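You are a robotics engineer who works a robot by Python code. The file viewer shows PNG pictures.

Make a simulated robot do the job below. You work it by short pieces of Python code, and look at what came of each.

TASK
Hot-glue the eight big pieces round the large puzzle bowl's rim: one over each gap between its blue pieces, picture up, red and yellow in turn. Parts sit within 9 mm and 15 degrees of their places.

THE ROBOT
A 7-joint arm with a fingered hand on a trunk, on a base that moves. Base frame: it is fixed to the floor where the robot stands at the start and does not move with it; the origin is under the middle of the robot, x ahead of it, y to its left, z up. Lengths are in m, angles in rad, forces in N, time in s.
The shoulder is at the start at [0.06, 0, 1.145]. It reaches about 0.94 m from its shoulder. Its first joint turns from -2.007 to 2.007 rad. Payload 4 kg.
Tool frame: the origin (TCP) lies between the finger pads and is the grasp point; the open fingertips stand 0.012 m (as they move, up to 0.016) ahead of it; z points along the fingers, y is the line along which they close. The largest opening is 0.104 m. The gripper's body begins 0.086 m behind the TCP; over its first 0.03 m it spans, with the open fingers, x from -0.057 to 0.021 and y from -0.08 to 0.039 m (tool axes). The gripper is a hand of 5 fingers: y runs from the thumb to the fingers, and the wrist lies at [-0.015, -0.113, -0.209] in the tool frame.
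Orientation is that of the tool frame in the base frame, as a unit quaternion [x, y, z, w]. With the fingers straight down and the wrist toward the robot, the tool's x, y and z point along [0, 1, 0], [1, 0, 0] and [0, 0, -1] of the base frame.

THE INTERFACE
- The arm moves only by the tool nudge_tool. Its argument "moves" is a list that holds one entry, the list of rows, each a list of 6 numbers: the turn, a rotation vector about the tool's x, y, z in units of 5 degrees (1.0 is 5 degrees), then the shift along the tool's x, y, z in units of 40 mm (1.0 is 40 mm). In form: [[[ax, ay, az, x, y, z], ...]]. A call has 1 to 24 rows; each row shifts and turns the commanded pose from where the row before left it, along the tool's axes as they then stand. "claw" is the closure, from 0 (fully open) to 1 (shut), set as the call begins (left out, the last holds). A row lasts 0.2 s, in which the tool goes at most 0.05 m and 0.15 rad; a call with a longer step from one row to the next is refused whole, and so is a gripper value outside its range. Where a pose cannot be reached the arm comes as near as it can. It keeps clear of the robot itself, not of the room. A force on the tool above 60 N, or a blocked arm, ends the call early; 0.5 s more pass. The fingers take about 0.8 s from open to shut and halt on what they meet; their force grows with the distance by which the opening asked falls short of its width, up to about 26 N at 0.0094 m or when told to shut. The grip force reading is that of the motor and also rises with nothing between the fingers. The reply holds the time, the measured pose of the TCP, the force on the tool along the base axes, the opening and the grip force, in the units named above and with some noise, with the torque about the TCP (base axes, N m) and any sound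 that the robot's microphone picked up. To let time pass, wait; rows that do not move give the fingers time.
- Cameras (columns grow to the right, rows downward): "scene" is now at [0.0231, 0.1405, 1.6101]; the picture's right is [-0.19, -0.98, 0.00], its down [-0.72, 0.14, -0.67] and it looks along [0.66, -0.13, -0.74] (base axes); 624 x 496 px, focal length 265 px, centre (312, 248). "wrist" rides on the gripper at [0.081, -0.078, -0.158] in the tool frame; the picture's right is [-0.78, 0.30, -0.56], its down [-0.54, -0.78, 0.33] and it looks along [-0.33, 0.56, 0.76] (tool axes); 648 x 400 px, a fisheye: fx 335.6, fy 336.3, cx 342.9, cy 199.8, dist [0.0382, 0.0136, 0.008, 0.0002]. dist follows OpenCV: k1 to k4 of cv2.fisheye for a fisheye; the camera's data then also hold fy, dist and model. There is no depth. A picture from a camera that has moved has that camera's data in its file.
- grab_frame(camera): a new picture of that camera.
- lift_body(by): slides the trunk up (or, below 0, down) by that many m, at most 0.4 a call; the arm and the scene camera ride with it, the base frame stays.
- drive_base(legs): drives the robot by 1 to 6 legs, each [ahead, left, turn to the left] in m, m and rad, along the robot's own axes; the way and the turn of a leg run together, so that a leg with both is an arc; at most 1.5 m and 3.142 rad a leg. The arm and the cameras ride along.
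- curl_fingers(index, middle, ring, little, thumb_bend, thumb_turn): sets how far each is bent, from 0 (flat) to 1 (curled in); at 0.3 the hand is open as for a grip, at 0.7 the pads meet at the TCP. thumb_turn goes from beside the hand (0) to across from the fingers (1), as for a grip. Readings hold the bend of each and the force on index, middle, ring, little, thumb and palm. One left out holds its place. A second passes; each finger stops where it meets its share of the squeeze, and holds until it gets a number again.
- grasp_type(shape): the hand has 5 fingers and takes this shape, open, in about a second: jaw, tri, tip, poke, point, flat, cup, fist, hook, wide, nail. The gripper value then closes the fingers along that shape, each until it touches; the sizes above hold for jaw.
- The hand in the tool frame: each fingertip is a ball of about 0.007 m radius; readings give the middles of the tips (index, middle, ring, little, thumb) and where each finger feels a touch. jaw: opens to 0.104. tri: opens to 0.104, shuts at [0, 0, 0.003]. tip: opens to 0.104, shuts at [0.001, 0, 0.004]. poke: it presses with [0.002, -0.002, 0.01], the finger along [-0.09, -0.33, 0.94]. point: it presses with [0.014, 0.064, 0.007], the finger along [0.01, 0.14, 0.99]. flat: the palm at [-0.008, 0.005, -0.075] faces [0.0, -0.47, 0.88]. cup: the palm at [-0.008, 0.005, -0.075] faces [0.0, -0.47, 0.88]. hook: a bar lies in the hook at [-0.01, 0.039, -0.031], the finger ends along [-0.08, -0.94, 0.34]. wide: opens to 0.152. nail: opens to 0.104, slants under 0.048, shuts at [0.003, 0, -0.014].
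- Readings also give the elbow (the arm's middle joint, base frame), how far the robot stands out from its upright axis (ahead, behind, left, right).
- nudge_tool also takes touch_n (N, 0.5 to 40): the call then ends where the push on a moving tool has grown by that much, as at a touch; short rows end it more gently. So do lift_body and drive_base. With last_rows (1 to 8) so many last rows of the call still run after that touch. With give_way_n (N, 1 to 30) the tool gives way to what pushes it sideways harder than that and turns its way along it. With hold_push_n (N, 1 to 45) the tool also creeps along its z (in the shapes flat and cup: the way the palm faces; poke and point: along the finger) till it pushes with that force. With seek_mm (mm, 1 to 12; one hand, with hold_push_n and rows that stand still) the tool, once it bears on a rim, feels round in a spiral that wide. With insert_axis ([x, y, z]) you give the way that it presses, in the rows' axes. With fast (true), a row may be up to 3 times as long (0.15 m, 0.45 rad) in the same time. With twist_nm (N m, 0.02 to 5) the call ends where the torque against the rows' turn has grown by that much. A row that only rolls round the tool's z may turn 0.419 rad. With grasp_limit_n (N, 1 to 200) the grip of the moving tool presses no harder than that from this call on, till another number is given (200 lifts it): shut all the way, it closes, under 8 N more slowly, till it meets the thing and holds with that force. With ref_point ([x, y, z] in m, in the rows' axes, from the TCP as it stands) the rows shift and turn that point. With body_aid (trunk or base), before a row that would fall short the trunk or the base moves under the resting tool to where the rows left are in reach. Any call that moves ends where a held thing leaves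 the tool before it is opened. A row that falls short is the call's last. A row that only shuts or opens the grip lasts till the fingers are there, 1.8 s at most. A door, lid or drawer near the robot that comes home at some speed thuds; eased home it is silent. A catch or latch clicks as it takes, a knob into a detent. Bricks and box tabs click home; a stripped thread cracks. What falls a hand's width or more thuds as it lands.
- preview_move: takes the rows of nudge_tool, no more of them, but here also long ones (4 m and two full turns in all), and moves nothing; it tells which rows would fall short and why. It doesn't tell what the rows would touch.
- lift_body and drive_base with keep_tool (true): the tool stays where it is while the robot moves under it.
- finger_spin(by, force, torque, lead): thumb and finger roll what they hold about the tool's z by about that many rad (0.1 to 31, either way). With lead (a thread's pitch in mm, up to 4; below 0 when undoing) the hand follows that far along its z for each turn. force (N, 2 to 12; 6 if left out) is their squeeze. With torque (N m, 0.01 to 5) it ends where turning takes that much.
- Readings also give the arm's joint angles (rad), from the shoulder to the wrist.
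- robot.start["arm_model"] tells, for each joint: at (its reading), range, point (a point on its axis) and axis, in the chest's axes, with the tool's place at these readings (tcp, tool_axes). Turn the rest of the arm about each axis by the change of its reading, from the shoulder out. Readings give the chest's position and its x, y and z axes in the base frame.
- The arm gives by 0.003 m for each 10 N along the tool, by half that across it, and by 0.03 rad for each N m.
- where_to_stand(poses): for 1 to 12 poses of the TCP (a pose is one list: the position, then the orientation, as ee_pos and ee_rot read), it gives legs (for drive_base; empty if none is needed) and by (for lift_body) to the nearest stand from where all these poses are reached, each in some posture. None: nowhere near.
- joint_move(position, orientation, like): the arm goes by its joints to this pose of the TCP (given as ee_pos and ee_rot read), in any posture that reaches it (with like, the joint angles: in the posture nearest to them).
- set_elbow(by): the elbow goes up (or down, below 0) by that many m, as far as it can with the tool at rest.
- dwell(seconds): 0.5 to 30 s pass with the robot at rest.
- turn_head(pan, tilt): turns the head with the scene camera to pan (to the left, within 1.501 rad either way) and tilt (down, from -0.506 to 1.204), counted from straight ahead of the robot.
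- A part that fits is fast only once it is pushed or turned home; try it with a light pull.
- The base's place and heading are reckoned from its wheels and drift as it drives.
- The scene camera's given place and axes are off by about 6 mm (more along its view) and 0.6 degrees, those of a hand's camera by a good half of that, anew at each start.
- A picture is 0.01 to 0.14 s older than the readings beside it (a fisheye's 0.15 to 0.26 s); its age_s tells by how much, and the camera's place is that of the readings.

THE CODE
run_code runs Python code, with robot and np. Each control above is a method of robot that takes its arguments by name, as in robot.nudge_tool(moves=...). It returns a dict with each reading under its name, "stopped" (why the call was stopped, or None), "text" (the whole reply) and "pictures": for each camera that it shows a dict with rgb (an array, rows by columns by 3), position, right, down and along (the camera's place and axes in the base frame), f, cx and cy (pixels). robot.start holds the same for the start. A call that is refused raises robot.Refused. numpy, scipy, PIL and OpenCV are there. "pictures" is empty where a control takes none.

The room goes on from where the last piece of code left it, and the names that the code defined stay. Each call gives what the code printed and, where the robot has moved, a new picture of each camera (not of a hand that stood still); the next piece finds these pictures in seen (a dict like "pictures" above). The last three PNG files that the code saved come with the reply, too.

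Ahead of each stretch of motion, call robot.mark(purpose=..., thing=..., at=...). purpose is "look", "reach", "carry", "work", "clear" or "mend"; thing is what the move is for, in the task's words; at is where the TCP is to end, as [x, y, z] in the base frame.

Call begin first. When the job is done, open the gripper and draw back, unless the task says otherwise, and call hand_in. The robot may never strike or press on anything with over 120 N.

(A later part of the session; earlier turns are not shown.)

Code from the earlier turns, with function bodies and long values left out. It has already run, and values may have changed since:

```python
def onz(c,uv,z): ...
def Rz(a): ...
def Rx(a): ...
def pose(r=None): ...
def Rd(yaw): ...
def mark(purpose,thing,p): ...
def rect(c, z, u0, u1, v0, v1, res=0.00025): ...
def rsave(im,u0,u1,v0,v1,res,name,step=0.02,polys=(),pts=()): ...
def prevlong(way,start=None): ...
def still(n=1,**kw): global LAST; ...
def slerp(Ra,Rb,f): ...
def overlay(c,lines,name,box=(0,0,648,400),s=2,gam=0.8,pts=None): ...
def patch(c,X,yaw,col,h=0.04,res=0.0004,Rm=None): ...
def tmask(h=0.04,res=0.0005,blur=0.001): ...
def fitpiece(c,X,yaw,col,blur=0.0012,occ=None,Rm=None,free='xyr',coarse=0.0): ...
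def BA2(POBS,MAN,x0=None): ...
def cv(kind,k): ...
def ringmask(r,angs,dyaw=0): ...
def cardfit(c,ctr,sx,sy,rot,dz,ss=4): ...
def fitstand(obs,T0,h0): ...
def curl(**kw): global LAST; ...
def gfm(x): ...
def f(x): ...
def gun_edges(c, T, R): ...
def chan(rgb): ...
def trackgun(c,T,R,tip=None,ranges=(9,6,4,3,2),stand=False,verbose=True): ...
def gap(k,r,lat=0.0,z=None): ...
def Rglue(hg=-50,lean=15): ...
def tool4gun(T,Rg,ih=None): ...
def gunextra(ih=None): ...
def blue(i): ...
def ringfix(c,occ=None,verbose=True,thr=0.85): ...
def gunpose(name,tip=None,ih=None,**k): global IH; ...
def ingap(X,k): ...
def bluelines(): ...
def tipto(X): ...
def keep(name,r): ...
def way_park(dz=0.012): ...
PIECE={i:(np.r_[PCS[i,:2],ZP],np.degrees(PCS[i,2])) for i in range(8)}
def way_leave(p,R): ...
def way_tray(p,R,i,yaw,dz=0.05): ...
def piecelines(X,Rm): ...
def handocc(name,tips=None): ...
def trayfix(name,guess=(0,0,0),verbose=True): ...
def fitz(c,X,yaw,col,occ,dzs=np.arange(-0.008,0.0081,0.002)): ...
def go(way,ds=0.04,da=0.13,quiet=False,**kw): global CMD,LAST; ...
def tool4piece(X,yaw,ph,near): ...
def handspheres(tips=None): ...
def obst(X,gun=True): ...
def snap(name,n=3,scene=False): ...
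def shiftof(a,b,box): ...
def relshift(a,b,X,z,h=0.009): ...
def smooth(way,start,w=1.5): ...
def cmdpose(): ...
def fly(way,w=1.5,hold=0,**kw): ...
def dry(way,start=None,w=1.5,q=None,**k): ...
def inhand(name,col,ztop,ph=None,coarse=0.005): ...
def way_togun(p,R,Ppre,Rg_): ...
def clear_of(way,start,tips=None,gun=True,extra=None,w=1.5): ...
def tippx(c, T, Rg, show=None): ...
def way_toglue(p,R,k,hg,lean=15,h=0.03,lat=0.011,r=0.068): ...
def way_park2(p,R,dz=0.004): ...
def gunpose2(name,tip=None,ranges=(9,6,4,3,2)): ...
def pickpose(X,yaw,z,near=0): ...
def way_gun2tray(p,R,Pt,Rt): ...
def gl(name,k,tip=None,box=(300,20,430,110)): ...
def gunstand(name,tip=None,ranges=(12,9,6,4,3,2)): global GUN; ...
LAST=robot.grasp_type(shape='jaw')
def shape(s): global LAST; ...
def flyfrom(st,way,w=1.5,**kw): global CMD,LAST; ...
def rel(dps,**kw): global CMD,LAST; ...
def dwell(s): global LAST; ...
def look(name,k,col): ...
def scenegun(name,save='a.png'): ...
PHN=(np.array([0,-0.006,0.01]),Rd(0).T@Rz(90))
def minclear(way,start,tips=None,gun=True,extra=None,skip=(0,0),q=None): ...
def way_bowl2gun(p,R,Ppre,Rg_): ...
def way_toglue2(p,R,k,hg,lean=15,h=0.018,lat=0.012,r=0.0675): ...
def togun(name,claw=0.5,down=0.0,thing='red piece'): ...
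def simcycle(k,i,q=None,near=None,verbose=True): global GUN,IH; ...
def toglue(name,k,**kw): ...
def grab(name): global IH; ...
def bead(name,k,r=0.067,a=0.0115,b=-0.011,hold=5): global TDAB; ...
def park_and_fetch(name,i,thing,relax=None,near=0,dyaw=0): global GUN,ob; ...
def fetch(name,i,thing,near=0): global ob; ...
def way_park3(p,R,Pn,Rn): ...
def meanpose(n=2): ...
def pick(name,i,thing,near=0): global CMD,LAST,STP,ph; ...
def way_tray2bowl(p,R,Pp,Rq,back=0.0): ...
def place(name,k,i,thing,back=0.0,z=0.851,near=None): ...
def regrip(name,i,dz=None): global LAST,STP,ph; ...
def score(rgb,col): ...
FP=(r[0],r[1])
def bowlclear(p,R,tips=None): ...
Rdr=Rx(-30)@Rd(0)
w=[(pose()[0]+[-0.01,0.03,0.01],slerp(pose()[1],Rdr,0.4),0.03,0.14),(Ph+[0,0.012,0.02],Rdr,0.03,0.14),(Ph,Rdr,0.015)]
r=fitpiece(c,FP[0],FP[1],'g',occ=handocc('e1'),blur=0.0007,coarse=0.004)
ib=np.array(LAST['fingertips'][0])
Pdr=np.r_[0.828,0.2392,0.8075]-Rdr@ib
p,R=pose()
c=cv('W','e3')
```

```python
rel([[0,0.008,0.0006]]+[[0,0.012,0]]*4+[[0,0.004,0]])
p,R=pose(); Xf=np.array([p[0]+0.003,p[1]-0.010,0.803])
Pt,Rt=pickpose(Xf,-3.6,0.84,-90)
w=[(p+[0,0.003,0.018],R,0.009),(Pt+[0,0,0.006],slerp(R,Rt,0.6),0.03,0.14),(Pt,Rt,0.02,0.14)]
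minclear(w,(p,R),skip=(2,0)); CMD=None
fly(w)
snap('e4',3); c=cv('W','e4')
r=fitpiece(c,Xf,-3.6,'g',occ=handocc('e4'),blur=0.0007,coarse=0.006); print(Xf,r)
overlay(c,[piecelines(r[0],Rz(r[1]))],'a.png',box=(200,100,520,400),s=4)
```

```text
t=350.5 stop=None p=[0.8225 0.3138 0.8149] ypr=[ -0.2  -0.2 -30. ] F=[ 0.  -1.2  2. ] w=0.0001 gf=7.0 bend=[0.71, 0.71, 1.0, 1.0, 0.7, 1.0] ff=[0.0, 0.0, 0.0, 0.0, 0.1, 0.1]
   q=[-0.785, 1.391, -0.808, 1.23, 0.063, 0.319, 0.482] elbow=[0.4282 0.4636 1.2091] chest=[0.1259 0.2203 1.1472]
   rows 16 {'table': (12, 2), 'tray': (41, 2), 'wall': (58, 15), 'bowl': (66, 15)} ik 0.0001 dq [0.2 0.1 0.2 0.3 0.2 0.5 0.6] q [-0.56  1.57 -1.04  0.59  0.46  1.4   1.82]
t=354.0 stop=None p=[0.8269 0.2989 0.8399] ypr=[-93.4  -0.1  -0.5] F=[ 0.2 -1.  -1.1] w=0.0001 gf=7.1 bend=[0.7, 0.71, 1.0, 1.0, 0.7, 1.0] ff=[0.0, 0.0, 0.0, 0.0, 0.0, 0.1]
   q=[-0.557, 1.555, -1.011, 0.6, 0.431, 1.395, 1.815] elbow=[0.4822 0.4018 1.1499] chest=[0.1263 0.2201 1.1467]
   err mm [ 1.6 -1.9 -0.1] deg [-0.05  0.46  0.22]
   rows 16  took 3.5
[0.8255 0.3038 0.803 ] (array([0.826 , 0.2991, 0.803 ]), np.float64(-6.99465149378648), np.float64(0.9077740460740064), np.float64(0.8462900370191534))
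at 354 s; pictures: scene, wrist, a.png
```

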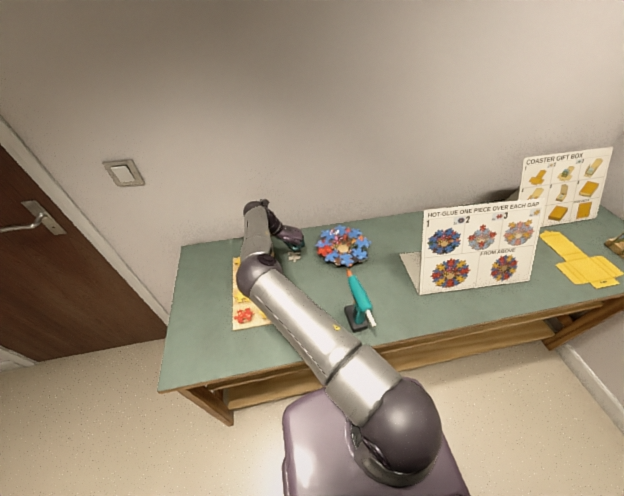

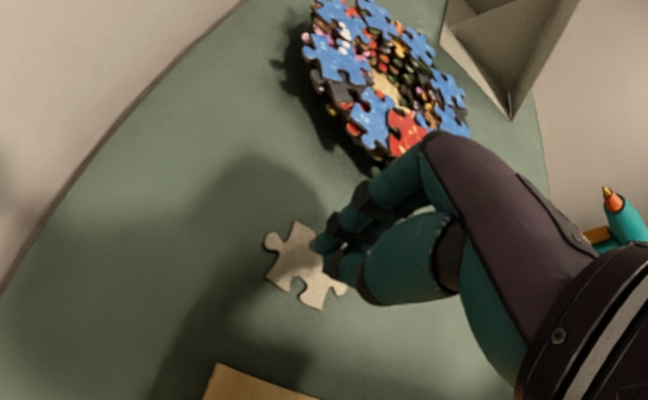

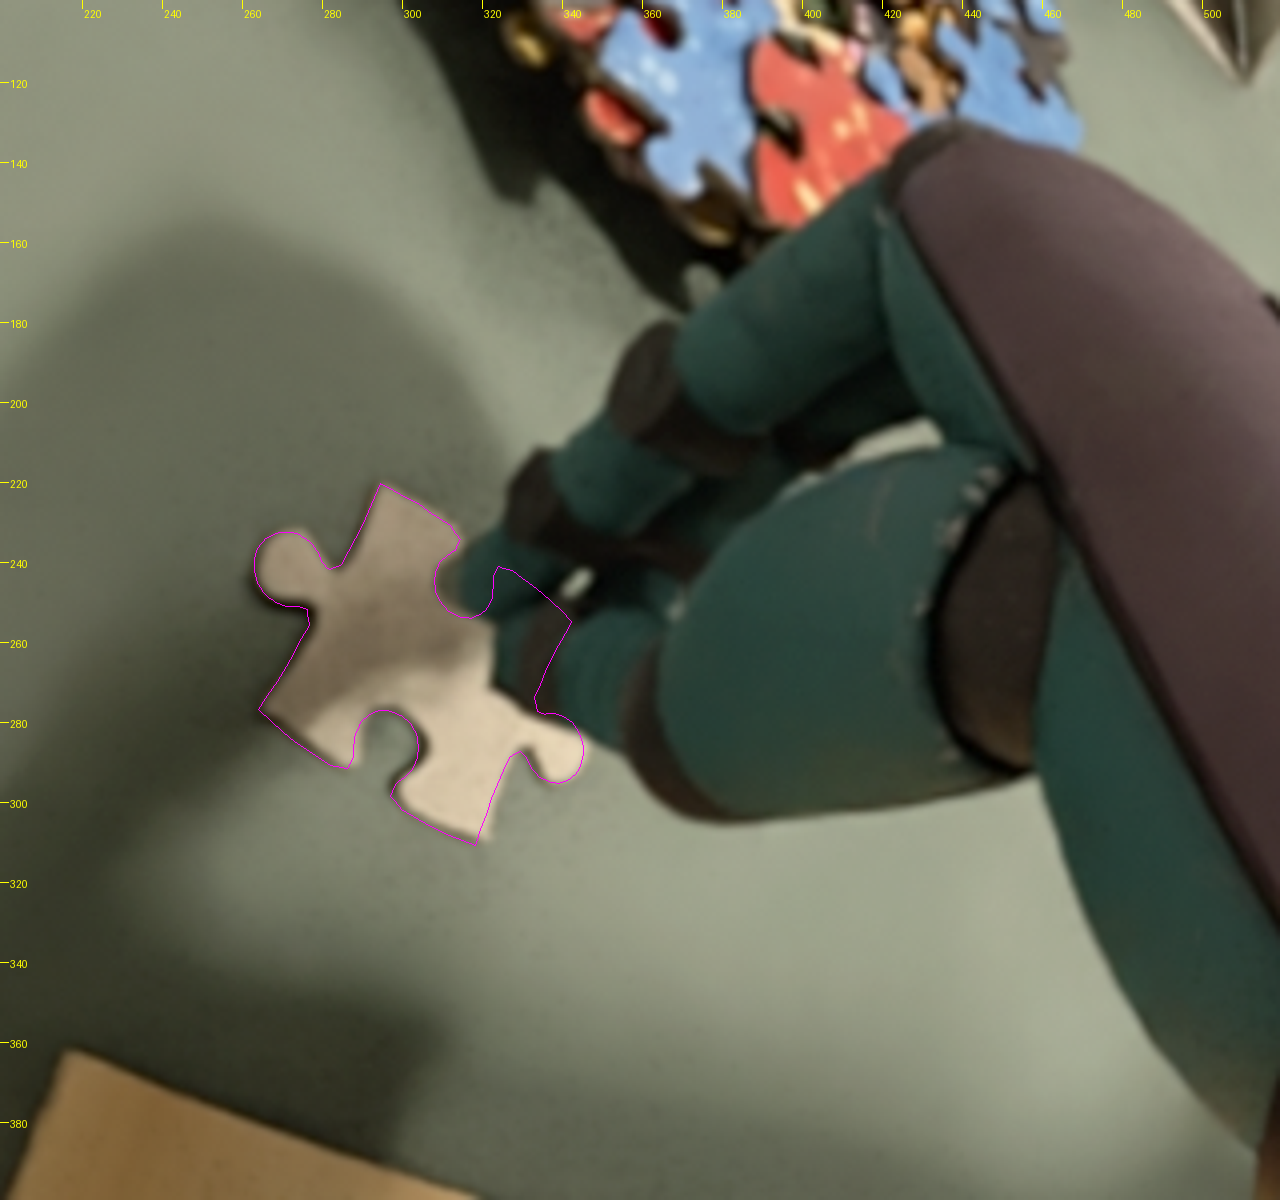

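```python
Pt,Rt=pickpose(r[0],r[1]+1,0.81,-90)
w=[(Pt+[0,0,0.012],Rt,0.006),(Pt,Rt,0.003)]
minclear(w,pose()); print(prevlong(w))
go(w,claw=0.47,grasp_limit_n=200,touch_n=2.5)
print(LAST['fingertips'],LAST.get('touch'))
if LAST['stopped'] and pose()[0][2]<0.8165:
    still(1,claw=1,grasp_limit_n=6); print(LAST['fingertips'],LAST.get('touch'))
snap('e5',2); ph=inhand('e5','g',0.010,PHN)
```

```text
rows 9 {'table': (-2, 8), 'tray': (60, 7), 'wall': (54, 1), 'bowl': (48, 7)} ik 0.0002 dq [0.1 0.1 0.  0.2 0.  0.1 0.1] q [-0.51  1.63 -1.01  0.5   0.44  1.43  1.9 ]
every row is in reach
t=356.4 stop=stopped in row 8: the force on the tool changed by as much as was asked; the commanded pose now lies on the row's line, as far along as the tool got p=[0.8264 0.2964 0.813 ] ypr=[-95.9   0.    0. ] F=[ 0.3 -0.   1.2] w=0.0551 gf=0.0 bend=[0.49, 0.49, 0.95, 0.96, 0.49, 1.0] ff=[0.0, 0.7, 0.0, 0.0, 0.0, 0.0]
   q=[-0.518, 1.614, -0.998, 0.525, 0.438, 1.412, 1.888] elbow=[0.4867 0.39   1.1331] chest=[0.1262 0.2202 1.1467]
   err mm [0.7 0.3 3. ] deg [0.   0.   0.05]
[[0.009, 0.0349, 0.004], [-0.0088, 0.0344, 0.0041], [-0.0246, -0.0073, -0.055], [-0.0363, -0.0089, -0.062], [0.0003, -0.0353, 0.0035]] [None, [-0.013, 0.0347, 0.0126], None, None, None]
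t=357.9 stop=None p=[0.8265 0.297  0.8137] ypr=[-95.9   0.    0.1] F=[0.  0.  2.4] w=0.0276 gf=5.8 bend=[0.62, 0.58, 0.95, 0.96, 0.58, 1.0] ff=[2.8, 0.0, 0.0, 0.0, 2.2, 0.0]
   q=[-0.52, 1.613, -1.0, 0.527, 0.438, 1.412, 1.888] elbow=[0.4867 0.39   1.1331] chest=[0.1259 0.22   1.1467]
[[0.0093, 0.016, 0.0044], [-0.008, 0.0237, 0.0031], [-0.0246, -0.0073, -0.055], [-0.0363, -0.0089, -0.062], [0.0005, -0.0261, 0.0033]] [[0.0104, 0.0176, 0.0112], None, None, None, [0.0002, -0.0278, 0.0127]]
in hand [ 0.002  -0.0056  0.01  ] -2.2 0.93 0.56
at 358 s; pictures: scene, wrist
```

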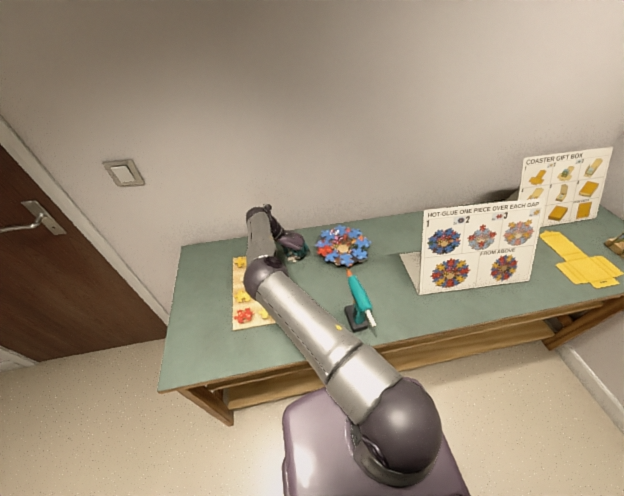

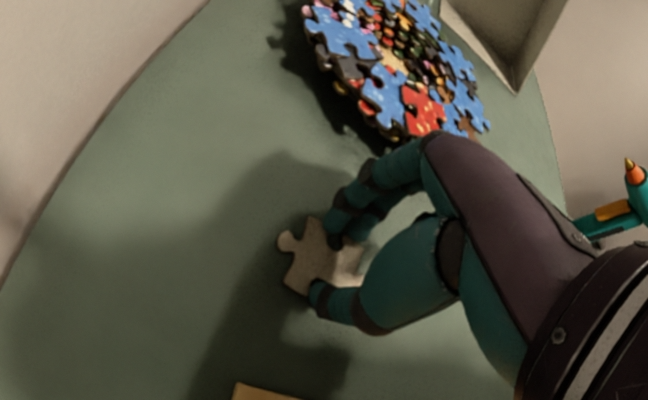

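```python
p,R=pose(); CMD=None
go([(p+[0,0,0.0005],R,0.0003),(p+[0,0,0.008],R,0.003)],claw=1,grasp_limit_n=7)
print(LAST['fingertips'],LAST.get('touch'))
snap('e6',2); ph=inhand('e6','g',0.010,ph)
overlay(cv('W','e6'),[],'a.png',box=(240,160,440,340),s=5)
```

```text
t=359.3 stop=None p=[0.8268 0.2964 0.8193] ypr=[-95.9   0.    0. ] F=[-0.5  0.3  0.3] w=0.0252 gf=4.8 bend=[0.6, 0.58, 1.0, 1.0, 0.6, 1.0] ff=[3.5, 1.3, 0.0, 0.1, 6.9, 0.1]
   q=[-0.52, 1.602, -0.998, 0.534, 0.436, 1.415, 1.88] elbow=[0.4883 0.3927 1.1349] chest=[0.1262 0.2202 1.1467]
   err mm [ 0.4 -0.5 -2.4] deg [-0.01  0.11  0.  ]
[[0.0097, 0.0185, 0.0053], [-0.0091, 0.0227, 0.0037], [-0.0243, -0.0053, -0.0636], [-0.0365, -0.0055, -0.0695], [-0.0005, -0.0232, 0.0025]] [[0.0101, 0.0197, 0.0122], [-0.0083, 0.0207, 0.0114], None, None, [-0.0021, -0.0256, 0.0118]]
in hand [ 0.0015 -0.005   0.01  ] -4.8 0.89 0.61
at 359 s; pictures: scene, wrist, a.png
```

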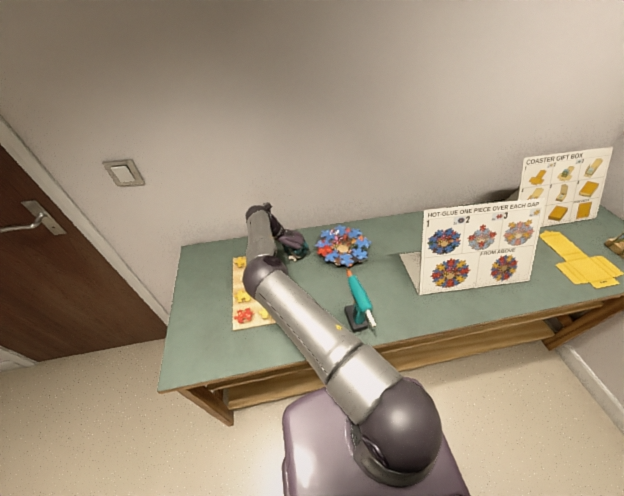

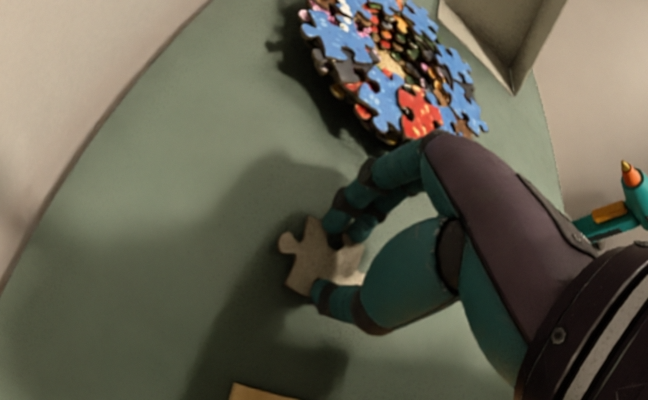

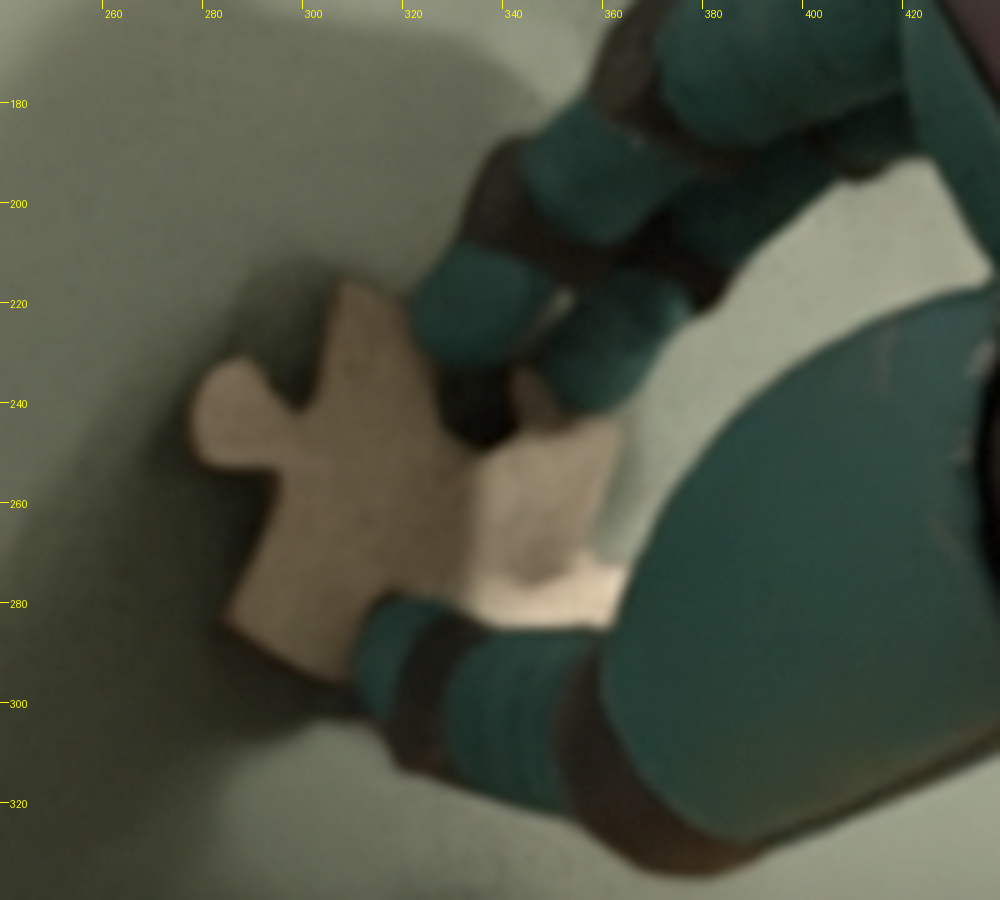

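```python
p,R=pose()
Pq,Rq=tool4piece(np.array([0.817,0.420,0.8195]),90,ph,0); Pq[2]=0.839
w=[(np.r_[p[:2]+[0,0.01],0.838],slerp(R,Rq,0.08),0.006),(Pq,Rq,0.008,0.085)]
minclear(w,(p,R),skip=(2,0))
mark('mend','red piece',Pq)
fly(w)
print(LAST['fingertips'],LAST.get('touch'))
snap('e7',3); ph=inhand('e7','g',0.010,ph); d,ob=trayfix('e7')
c=cv('W','e1'); im=rect(c,0.8165,0.77,0.87,0.37,0.47,0.00015); rsave(im,0.77,0.87,0.37,0.47,0.00015,'a.png',step=0.01)
c=cv('W','c25'); im=rect(c,0.8165,0.77,0.87,0.37,0.47,0.00015); rsave(im,0.77,0.87,0.37,0.47,0.00015,'b.png',step=0.01)
```

```text
rows 26 {'table': (10, 2), 'tray': (9, 18), 'wall': (55, 2), 'bowl': (51, 2)} ik 0.0002 dq [0.2 0.1 0.3 0.3 0.1 0.4 0.4] q [-0.62  1.17 -0.44  1.26  0.19  0.21  0.45]
t=365.5 stop=None p=[0.8205 0.4184 0.8402] ypr=[-5.   0.2 -0.1] F=[ 0.3  0.6 -0.2] w=0.025 gf=4.7 bend=[0.6, 0.58, 1.0, 1.0, 0.6, 1.0] ff=[3.5, 1.2, 0.1, 0.2, 6.6, 0.0]
   q=[-0.609, 1.157, -0.428, 1.271, 0.159, 0.201, 0.476] elbow=[0.4484 0.4013 1.289 ] chest=[0.126  0.2203 1.1467]
   err mm [-1.3  0.3  1.2] deg [-0.06  0.23 -0.19]
   rows 26  took 6.2
[[0.0097, 0.0185, 0.0053], [-0.0091, 0.0227, 0.0037], [-0.0243, -0.0053, -0.0636], [-0.0365, -0.0055, -0.0695], [-0.0005, -0.0232, 0.0025]] [[0.0099, 0.02, 0.0119], [-0.0078, 0.0216, 0.0107], None, None, [-0.0005, -0.0261, 0.0122]]
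in hand [0.0068 0.0045 0.01  ] 0.4 0.09 0.59
{0: ([2.6, 0.6], np.float64(0.5), np.float64(0.93)), 3: ([3.0, 1.9], np.float64(-2.4), np.float64(0.73))} offset [ 3.3977  0.8491 -2.192 ] rms 1.19
at 365 s; pictures: scene, wrist, a.png, b.png
```

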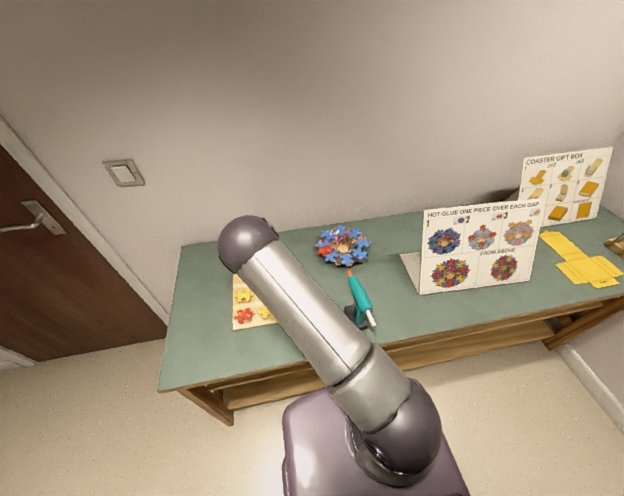

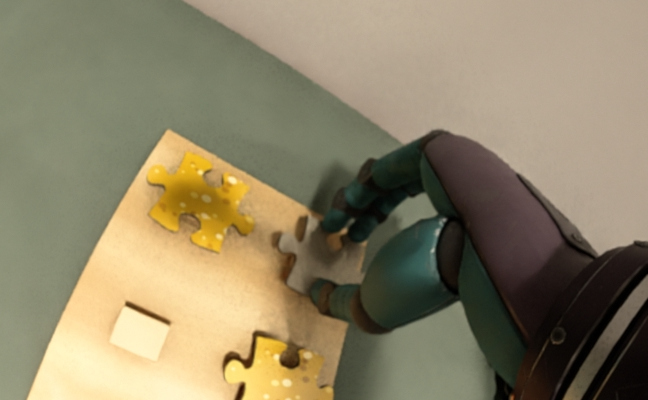

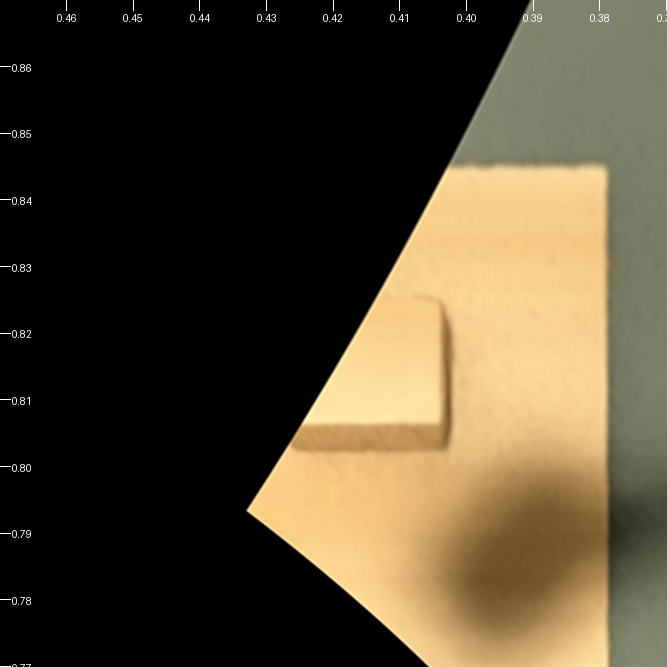

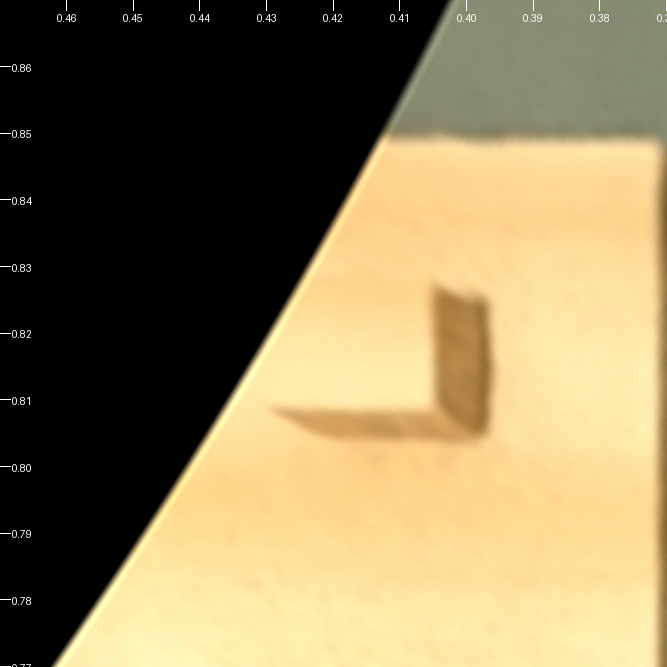

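```python
ph=(np.array([0.0015,-0.005,0.01]),Rd(0).T@Rz(90+4.8)); 
Pq2=Pq+[0,-0.0025,0]; Pq2[2]=0.826
go([(Pq2+[0,0,0.008],Rq,0.005),(Pq2,Rq,0.002)],touch_n=1.8)
print(LAST['fingertips'],LAST.get('touch'))
if LAST['stopped']:
    p,R=pose()
    fly([(p+[0,0,-0.0003],R,1,1,2),(p+[0,0.004,0.03],Rx(-10)@R,0.012)],claw=0.45,grasp_limit_n=200)
    shape('tip'); print(LAST['fingertips'])
    snap('e8',3); c=cv('W','e8')
    im=rect(c,0.8195,0.77,0.87,0.37,0.47,0.000125); rsave(im,0.77,0.87,0.37,0.47,0.000125,'a.png',step=0.01,polys=[piecelines(np.array([0.817,0.4175,0.8195]),Rz(90))])
```

```text
t=367.4 stop=stopped in row 6: the force on the tool changed by as much as was asked; the commanded pose now lies on the row's line, as far along as the tool got p=[0.8213 0.4165 0.8301] ypr=[-5.1  0.2 -0. ] F=[-0.  -0.6  0.8] w=0.0252 gf=5.5 bend=[0.6, 0.58, 1.0, 1.0, 0.6, 1.0] ff=[4.1, 1.8, 0.0, 0.0, 7.7, 0.1]
   q=[-0.602, 1.178, -0.422, 1.262, 0.161, 0.187, 0.476] elbow=[0.4506 0.4001 1.2806] chest=[0.126  0.2203 1.1467]
   err mm [-0.5  1.   4.1] deg [ 0.02  0.16 -0.28]
[[0.0088, 0.0191, 0.0038], [-0.0091, 0.0227, 0.0037], [-0.0251, -0.0048, -0.0654], [-0.0365, -0.0055, -0.0695], [-0.0005, -0.0232, 0.0025]] [[0.0103, 0.0193, 0.0119], [-0.0076, 0.0208, 0.0108], None, None, [-0.0021, -0.0263, 0.0121]]
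t=370.0 stop=None p=[0.8209 0.4191 0.8583] ypr=[-4.8 -1.1 -9.7] F=[0.3 0.4 0.4] w=0.0568 gf=0.0 bend=[0.48, 0.48, 0.95, 0.96, 0.49, 1.0] ff=[0.1, 0.1, 0.0, 0.1, 0.0, 0.0]
   q=[-0.763, 1.199, -0.623, 1.223, 0.126, 0.342, 0.562] elbow=[0.4206 0.4427 1.2746] chest=[0.1262 0.2217 1.1464]
   err mm [-0.4 -1.4 -1.8] deg [ 0.26 -0.36  0.21]
   rows 8  took 2.6
t=370.9 stop=None p=[0.8209 0.4189 0.8581] ypr=[-4.8 -1.1 -9.7] F=[-0.6  0.4  0.1] w=0.0927 gf=0.1 bend=[0.32, 0.9, 0.95, 0.96, 0.33, 0.98] ff=[0.1, 0.1, 0.1, 0.0, 0.1, 0.1]
   q=[-0.763, 1.201, -0.623, 1.223, 0.126, 0.342, 0.562] elbow=[0.4206 0.4427 1.2746] chest=[0.1262 0.2216 1.1464]
[[0.0, 0.0581, 0.0022], [-0.0087, -0.0044, -0.042], [-0.0252, -0.0073, -0.0554], [-0.0371, -0.0083, -0.0621], [0.0001, -0.0593, 0.0017]]
at 371 s; pictures: scene, wrist, a.png
```

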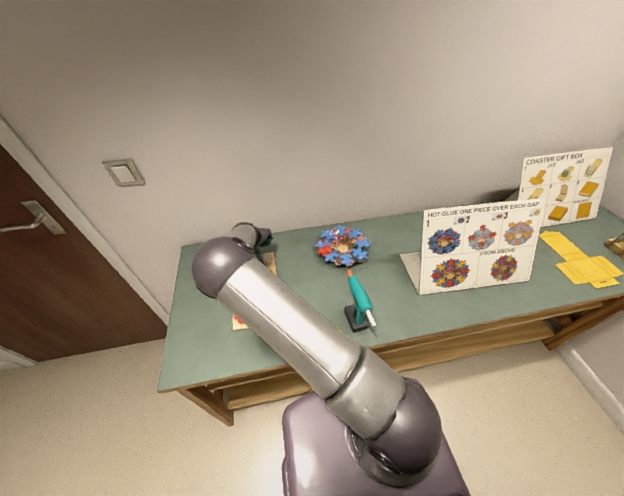

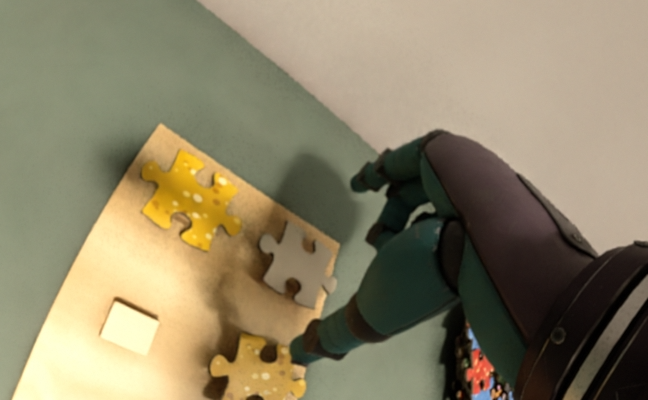

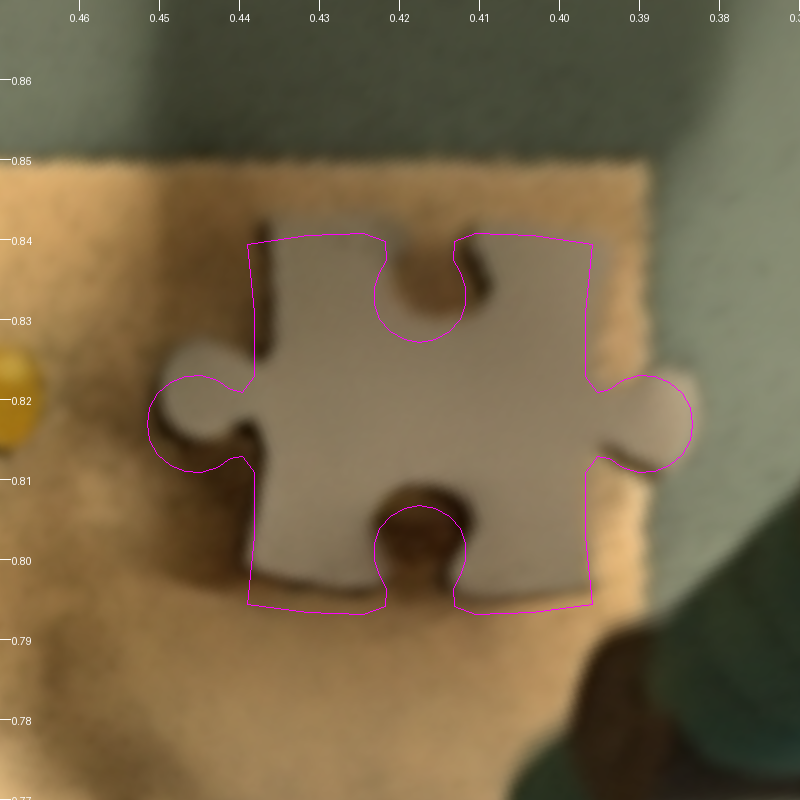

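```python
Xg=np.array([0.8198,0.416,0.818]); Rtp=Rz(-3.3)@Rx(-52)@Rd(0)
Ptp=Xg-Rtp@[0,-0.0005,0.0035]
TIPS=np.array([[0,0.036,0.0035],[-0.0087,-0.0044,-0.046],[-0.0252,-0.0073,-0.0554],[-0.0371,-0.0083,-0.0621],[0,-0.037,0.003]])
w=[(Ptp+[0,0.003,0.035],slerp(pose()[1],Rtp,0.8),0.02,0.12),(Ptp+[0,0,0.017],Rtp,0.008,0.08)]
minclear(w+[(Ptp,Rtp,0.005)],pose(),TIPS); print(prevlong(w+[(Ptp,Rtp)]))
mark('mend','red piece',Ptp)
fly(w,claw=0.42)
print(LAST['fingertips'])
snap('e9',3,scene=True); c=cv('W','e9')
overlay(c,[piecelines(Xg+[0,0,0.0015],Rz(86.7))]+[piecelines(np.r_[PIECE[0][0][:2]+[0.001,0],0.8195],Rz(PIECE[0][1]))],'a.png',box=(100,100,460,400),s=3.5)
```

```text
rows 12 {'table': (10, 11), 'tray': (-6, 11)} ik 0.0002 dq [0.2 0.3 0.4 0.5 0.2 0.6 0.2] q [-0.85  1.68 -0.94  0.59 -0.12  1.05  0.67]
every row is in reach
t=373.5 stop=None p=[0.8214 0.4184 0.8382] ypr=[ -3.2   0.1 -51.9] F=[-0.4 -0.   0.3] w=0.0619 gf=0.1 bend=[0.46, 0.93, 0.95, 0.96, 0.46, 1.0] ff=[0.0, 0.0, 0.0, 0.1, 0.1, 0.0]
   q=[-0.873, 1.63, -0.934, 0.665, -0.126, 1.019, 0.654] elbow=[0.4116 0.4868 1.1244] chest=[0.1263 0.2221 1.1464]
   err mm [ 1.  -0.3  1. ] deg [0.14 0.09 0.13]
   rows 9  took 2.6
[[-0.0011, 0.0378, 0.0045], [-0.0094, -0.0045, -0.048], [-0.0252, -0.0073, -0.0554], [-0.0365, -0.0082, -0.0623], [-0.0004, -0.0383, 0.0028]]
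at 374 s; pictures: scene, wrist, a.png
```

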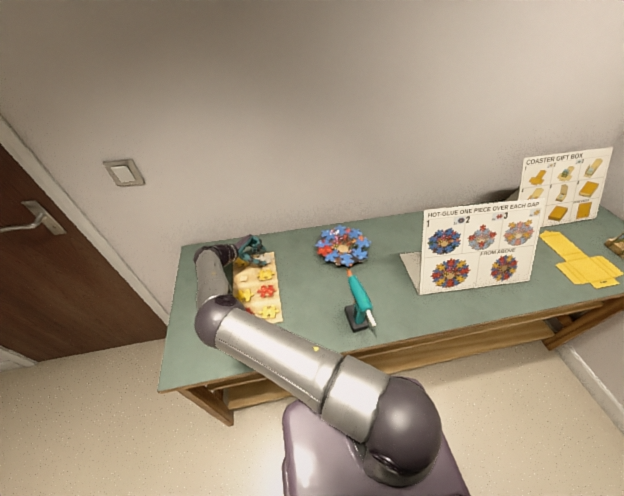

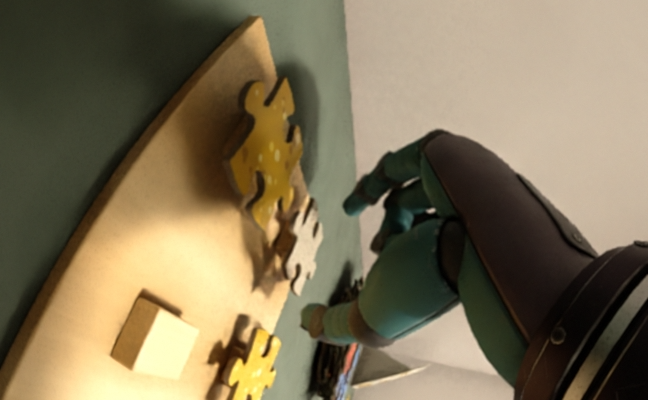

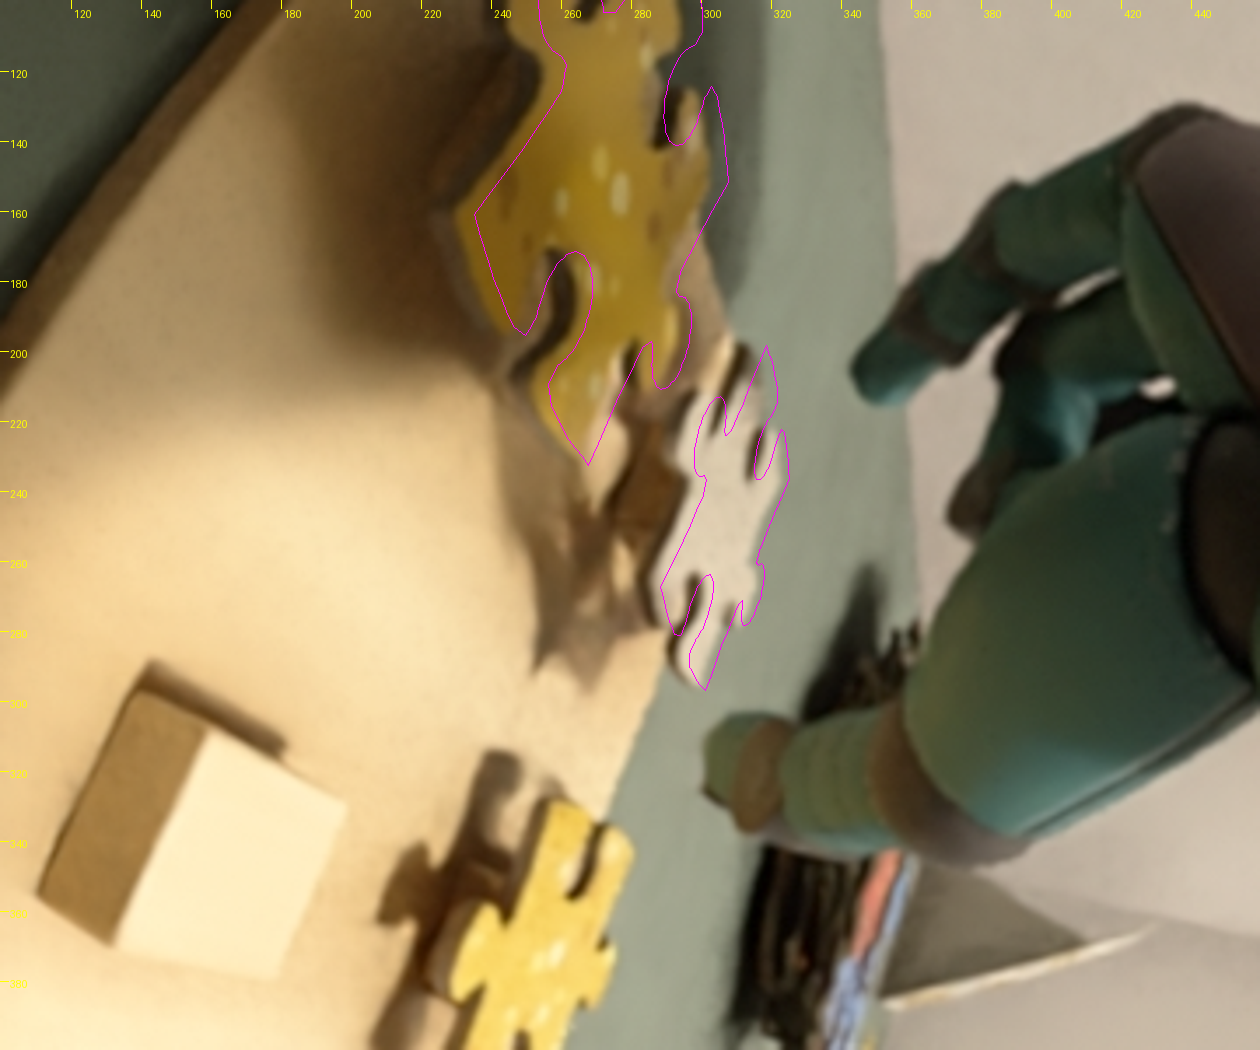

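```python
Ptp=np.array([0.8198,0.4165,0.8175])-Rtp@[-0.0005,-0.0005,0.0037]
go([(Ptp+[0,0,0.004],Rtp,0.006),(Ptp,Rtp,0.002)])
p,R=pose(); print('balls',(p+np.array(LAST['fingertips'])[[0,4]]@R.T))
if max(LAST['finger forces'])<0.5:
    still(2,claw=1,grasp_limit_n=5); print(LAST['fingertips'],LAST.get('touch'))
    p,R=pose(); print('balls',(p+np.array(LAST['fingertips'])[[0,4]]@R.T))
    if 'touch' in LAST: print('touch',[None if t is None else (p+R@t).round(4) for t in LAST['touch']])
snap('e10',3); c=cv('W','e10')
overlay(c,[],'a.png',box=(240,160,440,340),s=5)
```

```text
t=374.9 stop=None p=[0.8196 0.4197 0.8207] ypr=[ -3.3  -0.3 -52.1] F=[-0.9  0.2  0.7] w=0.0619 gf=0.1 bend=[0.46, 0.93, 0.95, 0.96, 0.46, 1.0] ff=[0.0, 0.0, 0.0, 0.1, 0.0, 0.0]
   q=[-0.862, 1.672, -0.934, 0.627, -0.129, 1.03, 0.682] elbow=[0.4119 0.4828 1.1103] chest=[0.1262 0.222  1.1464]
   err mm [-0.8  0.   1.3] deg [-0.07 -0.26  0.03]
balls [[0.8571 0.4133 0.819 ]
 [0.7813 0.4194 0.8191]]
t=376.8 stop=None p=[0.8198 0.4196 0.8204] ypr=[ -3.2  -0.1 -52. ] F=[ 0.3 -0.3  0.3] w=0.0361 gf=4.9 bend=[0.56, 0.97, 0.99, 1.0, 0.54, 1.0] ff=[5.5, 0.0, 0.0, 0.1, 5.3, 0.1]
   q=[-0.86, 1.672, -0.934, 0.625, -0.129, 1.03, 0.681] elbow=[0.4119 0.4828 1.1103] chest=[0.1262 0.222  1.1464]
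[[0.0002, 0.0231, 0.0037], [-0.0085, -0.0044, -0.0543], [-0.0249, -0.0073, -0.0609], [-0.0358, -0.0079, -0.0676], [-0.0007, -0.0288, 0.0024]] [[-0.001, 0.0213, 0.0018], None, None, None, [0.0, -0.0246, 0.0021]]
balls [[0.8427 0.4155 0.818 ]
 [0.7909 0.4189 0.8194]]
touch [array([0.8409, 0.4164, 0.8201]), None, None, None, array([0.7951, 0.4194, 0.819 ])]
at 377 s; pictures: scene, wrist, a.png
```

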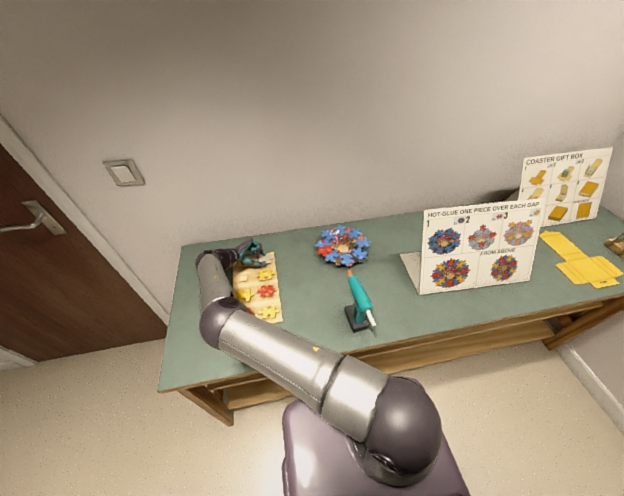

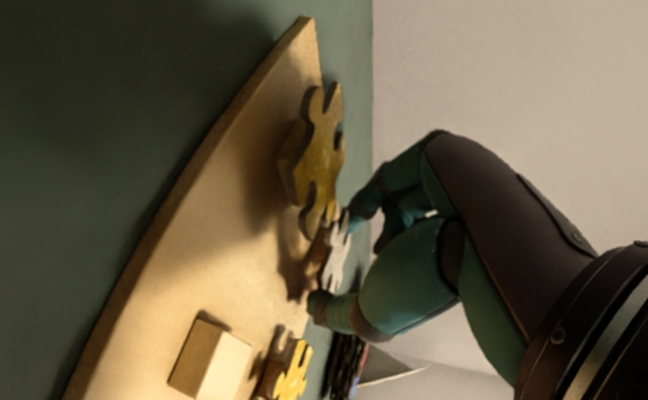

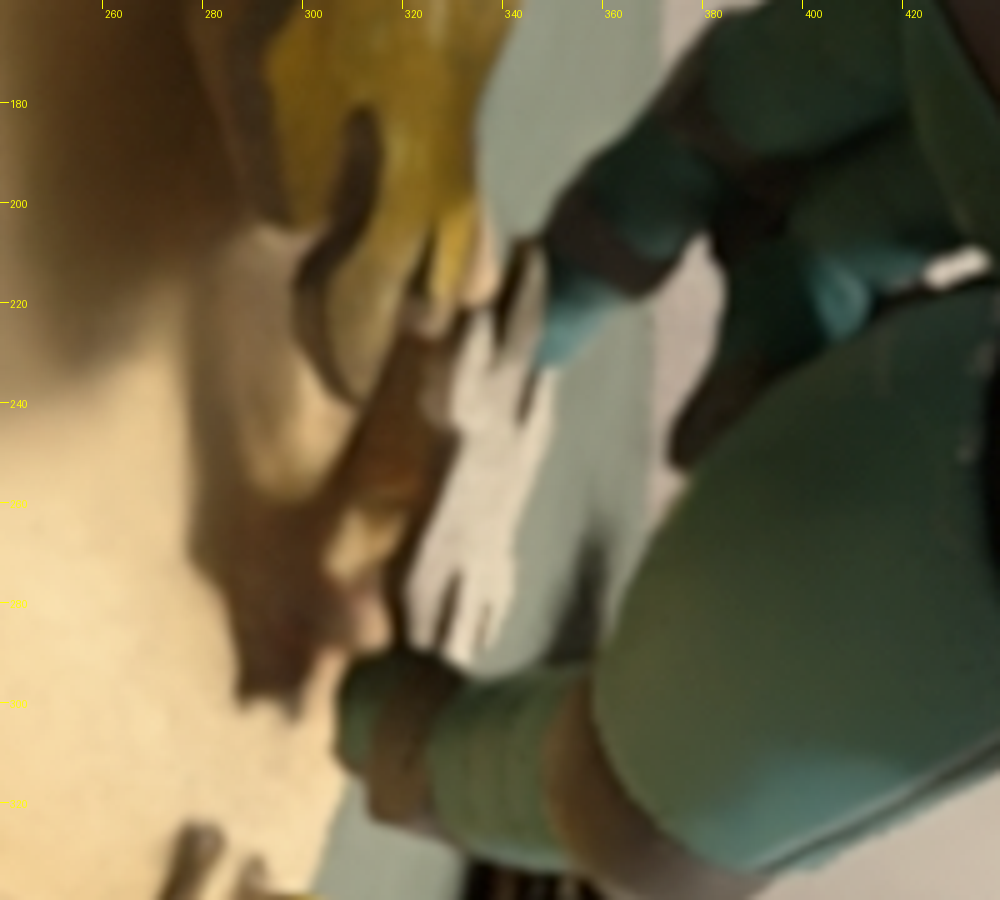

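```python
cs=cv('S','e9'); print('table left edge',onz(cs,np.array([160,388.]),0.8),onz(cs,np.array([182,247.]),0.8))
Rr=Rx(58)@Rd(0); Pr=np.array([0.745,0.64,0.86])
p,R=pose(); TP=np.array(LAST['fingertips'])
w=[(p+[0,0,0.03],R,0.008),((0.79,0.50,0.885),slerp(R,Rr,0.45),0.02,0.1),(Pr,Rr,0.02,0.1)]
minclear(w+[(Pr-[0,0,0.024],Rr,0.01)],(p,R),TP,skip=(4,0)); print(prevlong(w))
mark('mend','red piece',Pr)
fly(w)
print(LAST['fingertips'],LAST.get('touch'))
snap('e11',3,scene=True); c=cv('W','e11'); p,R=pose()
A_=np.array([np.cos(np.radians(52)),0,-np.sin(np.radians(52))]); Rm=R@np.c_[A_,[0,1,0],np.cross(A_,[0,1,0])]
overlay(c,[piecelines(p+R@[0,-0.002,0.003],Rm)],'a.png',box=(200,130,460,360),s=5)
```

```text
table left edge [[0.4183 0.7382 0.8   ]] [[0.9602 0.7479 0.8   ]]
   rows 27 {'table': (24, 26), 'tray': (12, 26)} ik 0.0002 dq [0.6 0.5 0.8 0.4 0.6 0.4 0.2] q [ 0.04  1.53  0.84  1.34 -0.36 -0.39  0.44]
every row is in reach
t=382.8 stop=None p=[0.7447 0.639  0.86  ] ypr=[-0.  -0.3 57.9] F=[-0.3  0.6  0.2] w=0.0355 gf=5.0 bend=[0.56, 0.99, 1.0, 1.0, 0.55, 1.0] ff=[5.2, 0.0, 0.1, 0.0, 5.0, 0.0]
   q=[0.042, 1.463, 0.829, 1.395, -0.312, -0.398, 0.438] elbow=[0.5335 0.2041 1.1844] chest=[0.1256 0.2207 1.1465]
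   err mm [-0.3 -1.   0. ] deg [-0.12 -0.28 -0.03]
   rows 25  took 6.0
[[0.0002, 0.0231, 0.0037], [-0.0089, -0.0028, -0.0572], [-0.0255, -0.0064, -0.0642], [-0.037, -0.0059, -0.0693], [-0.0007, -0.0288, 0.0024]] [[-0.0001, 0.0211, 0.0017], None, None, None, [0.0015, -0.026, 0.0014]]
at 383 s; pictures: scene, wrist, a.png
```

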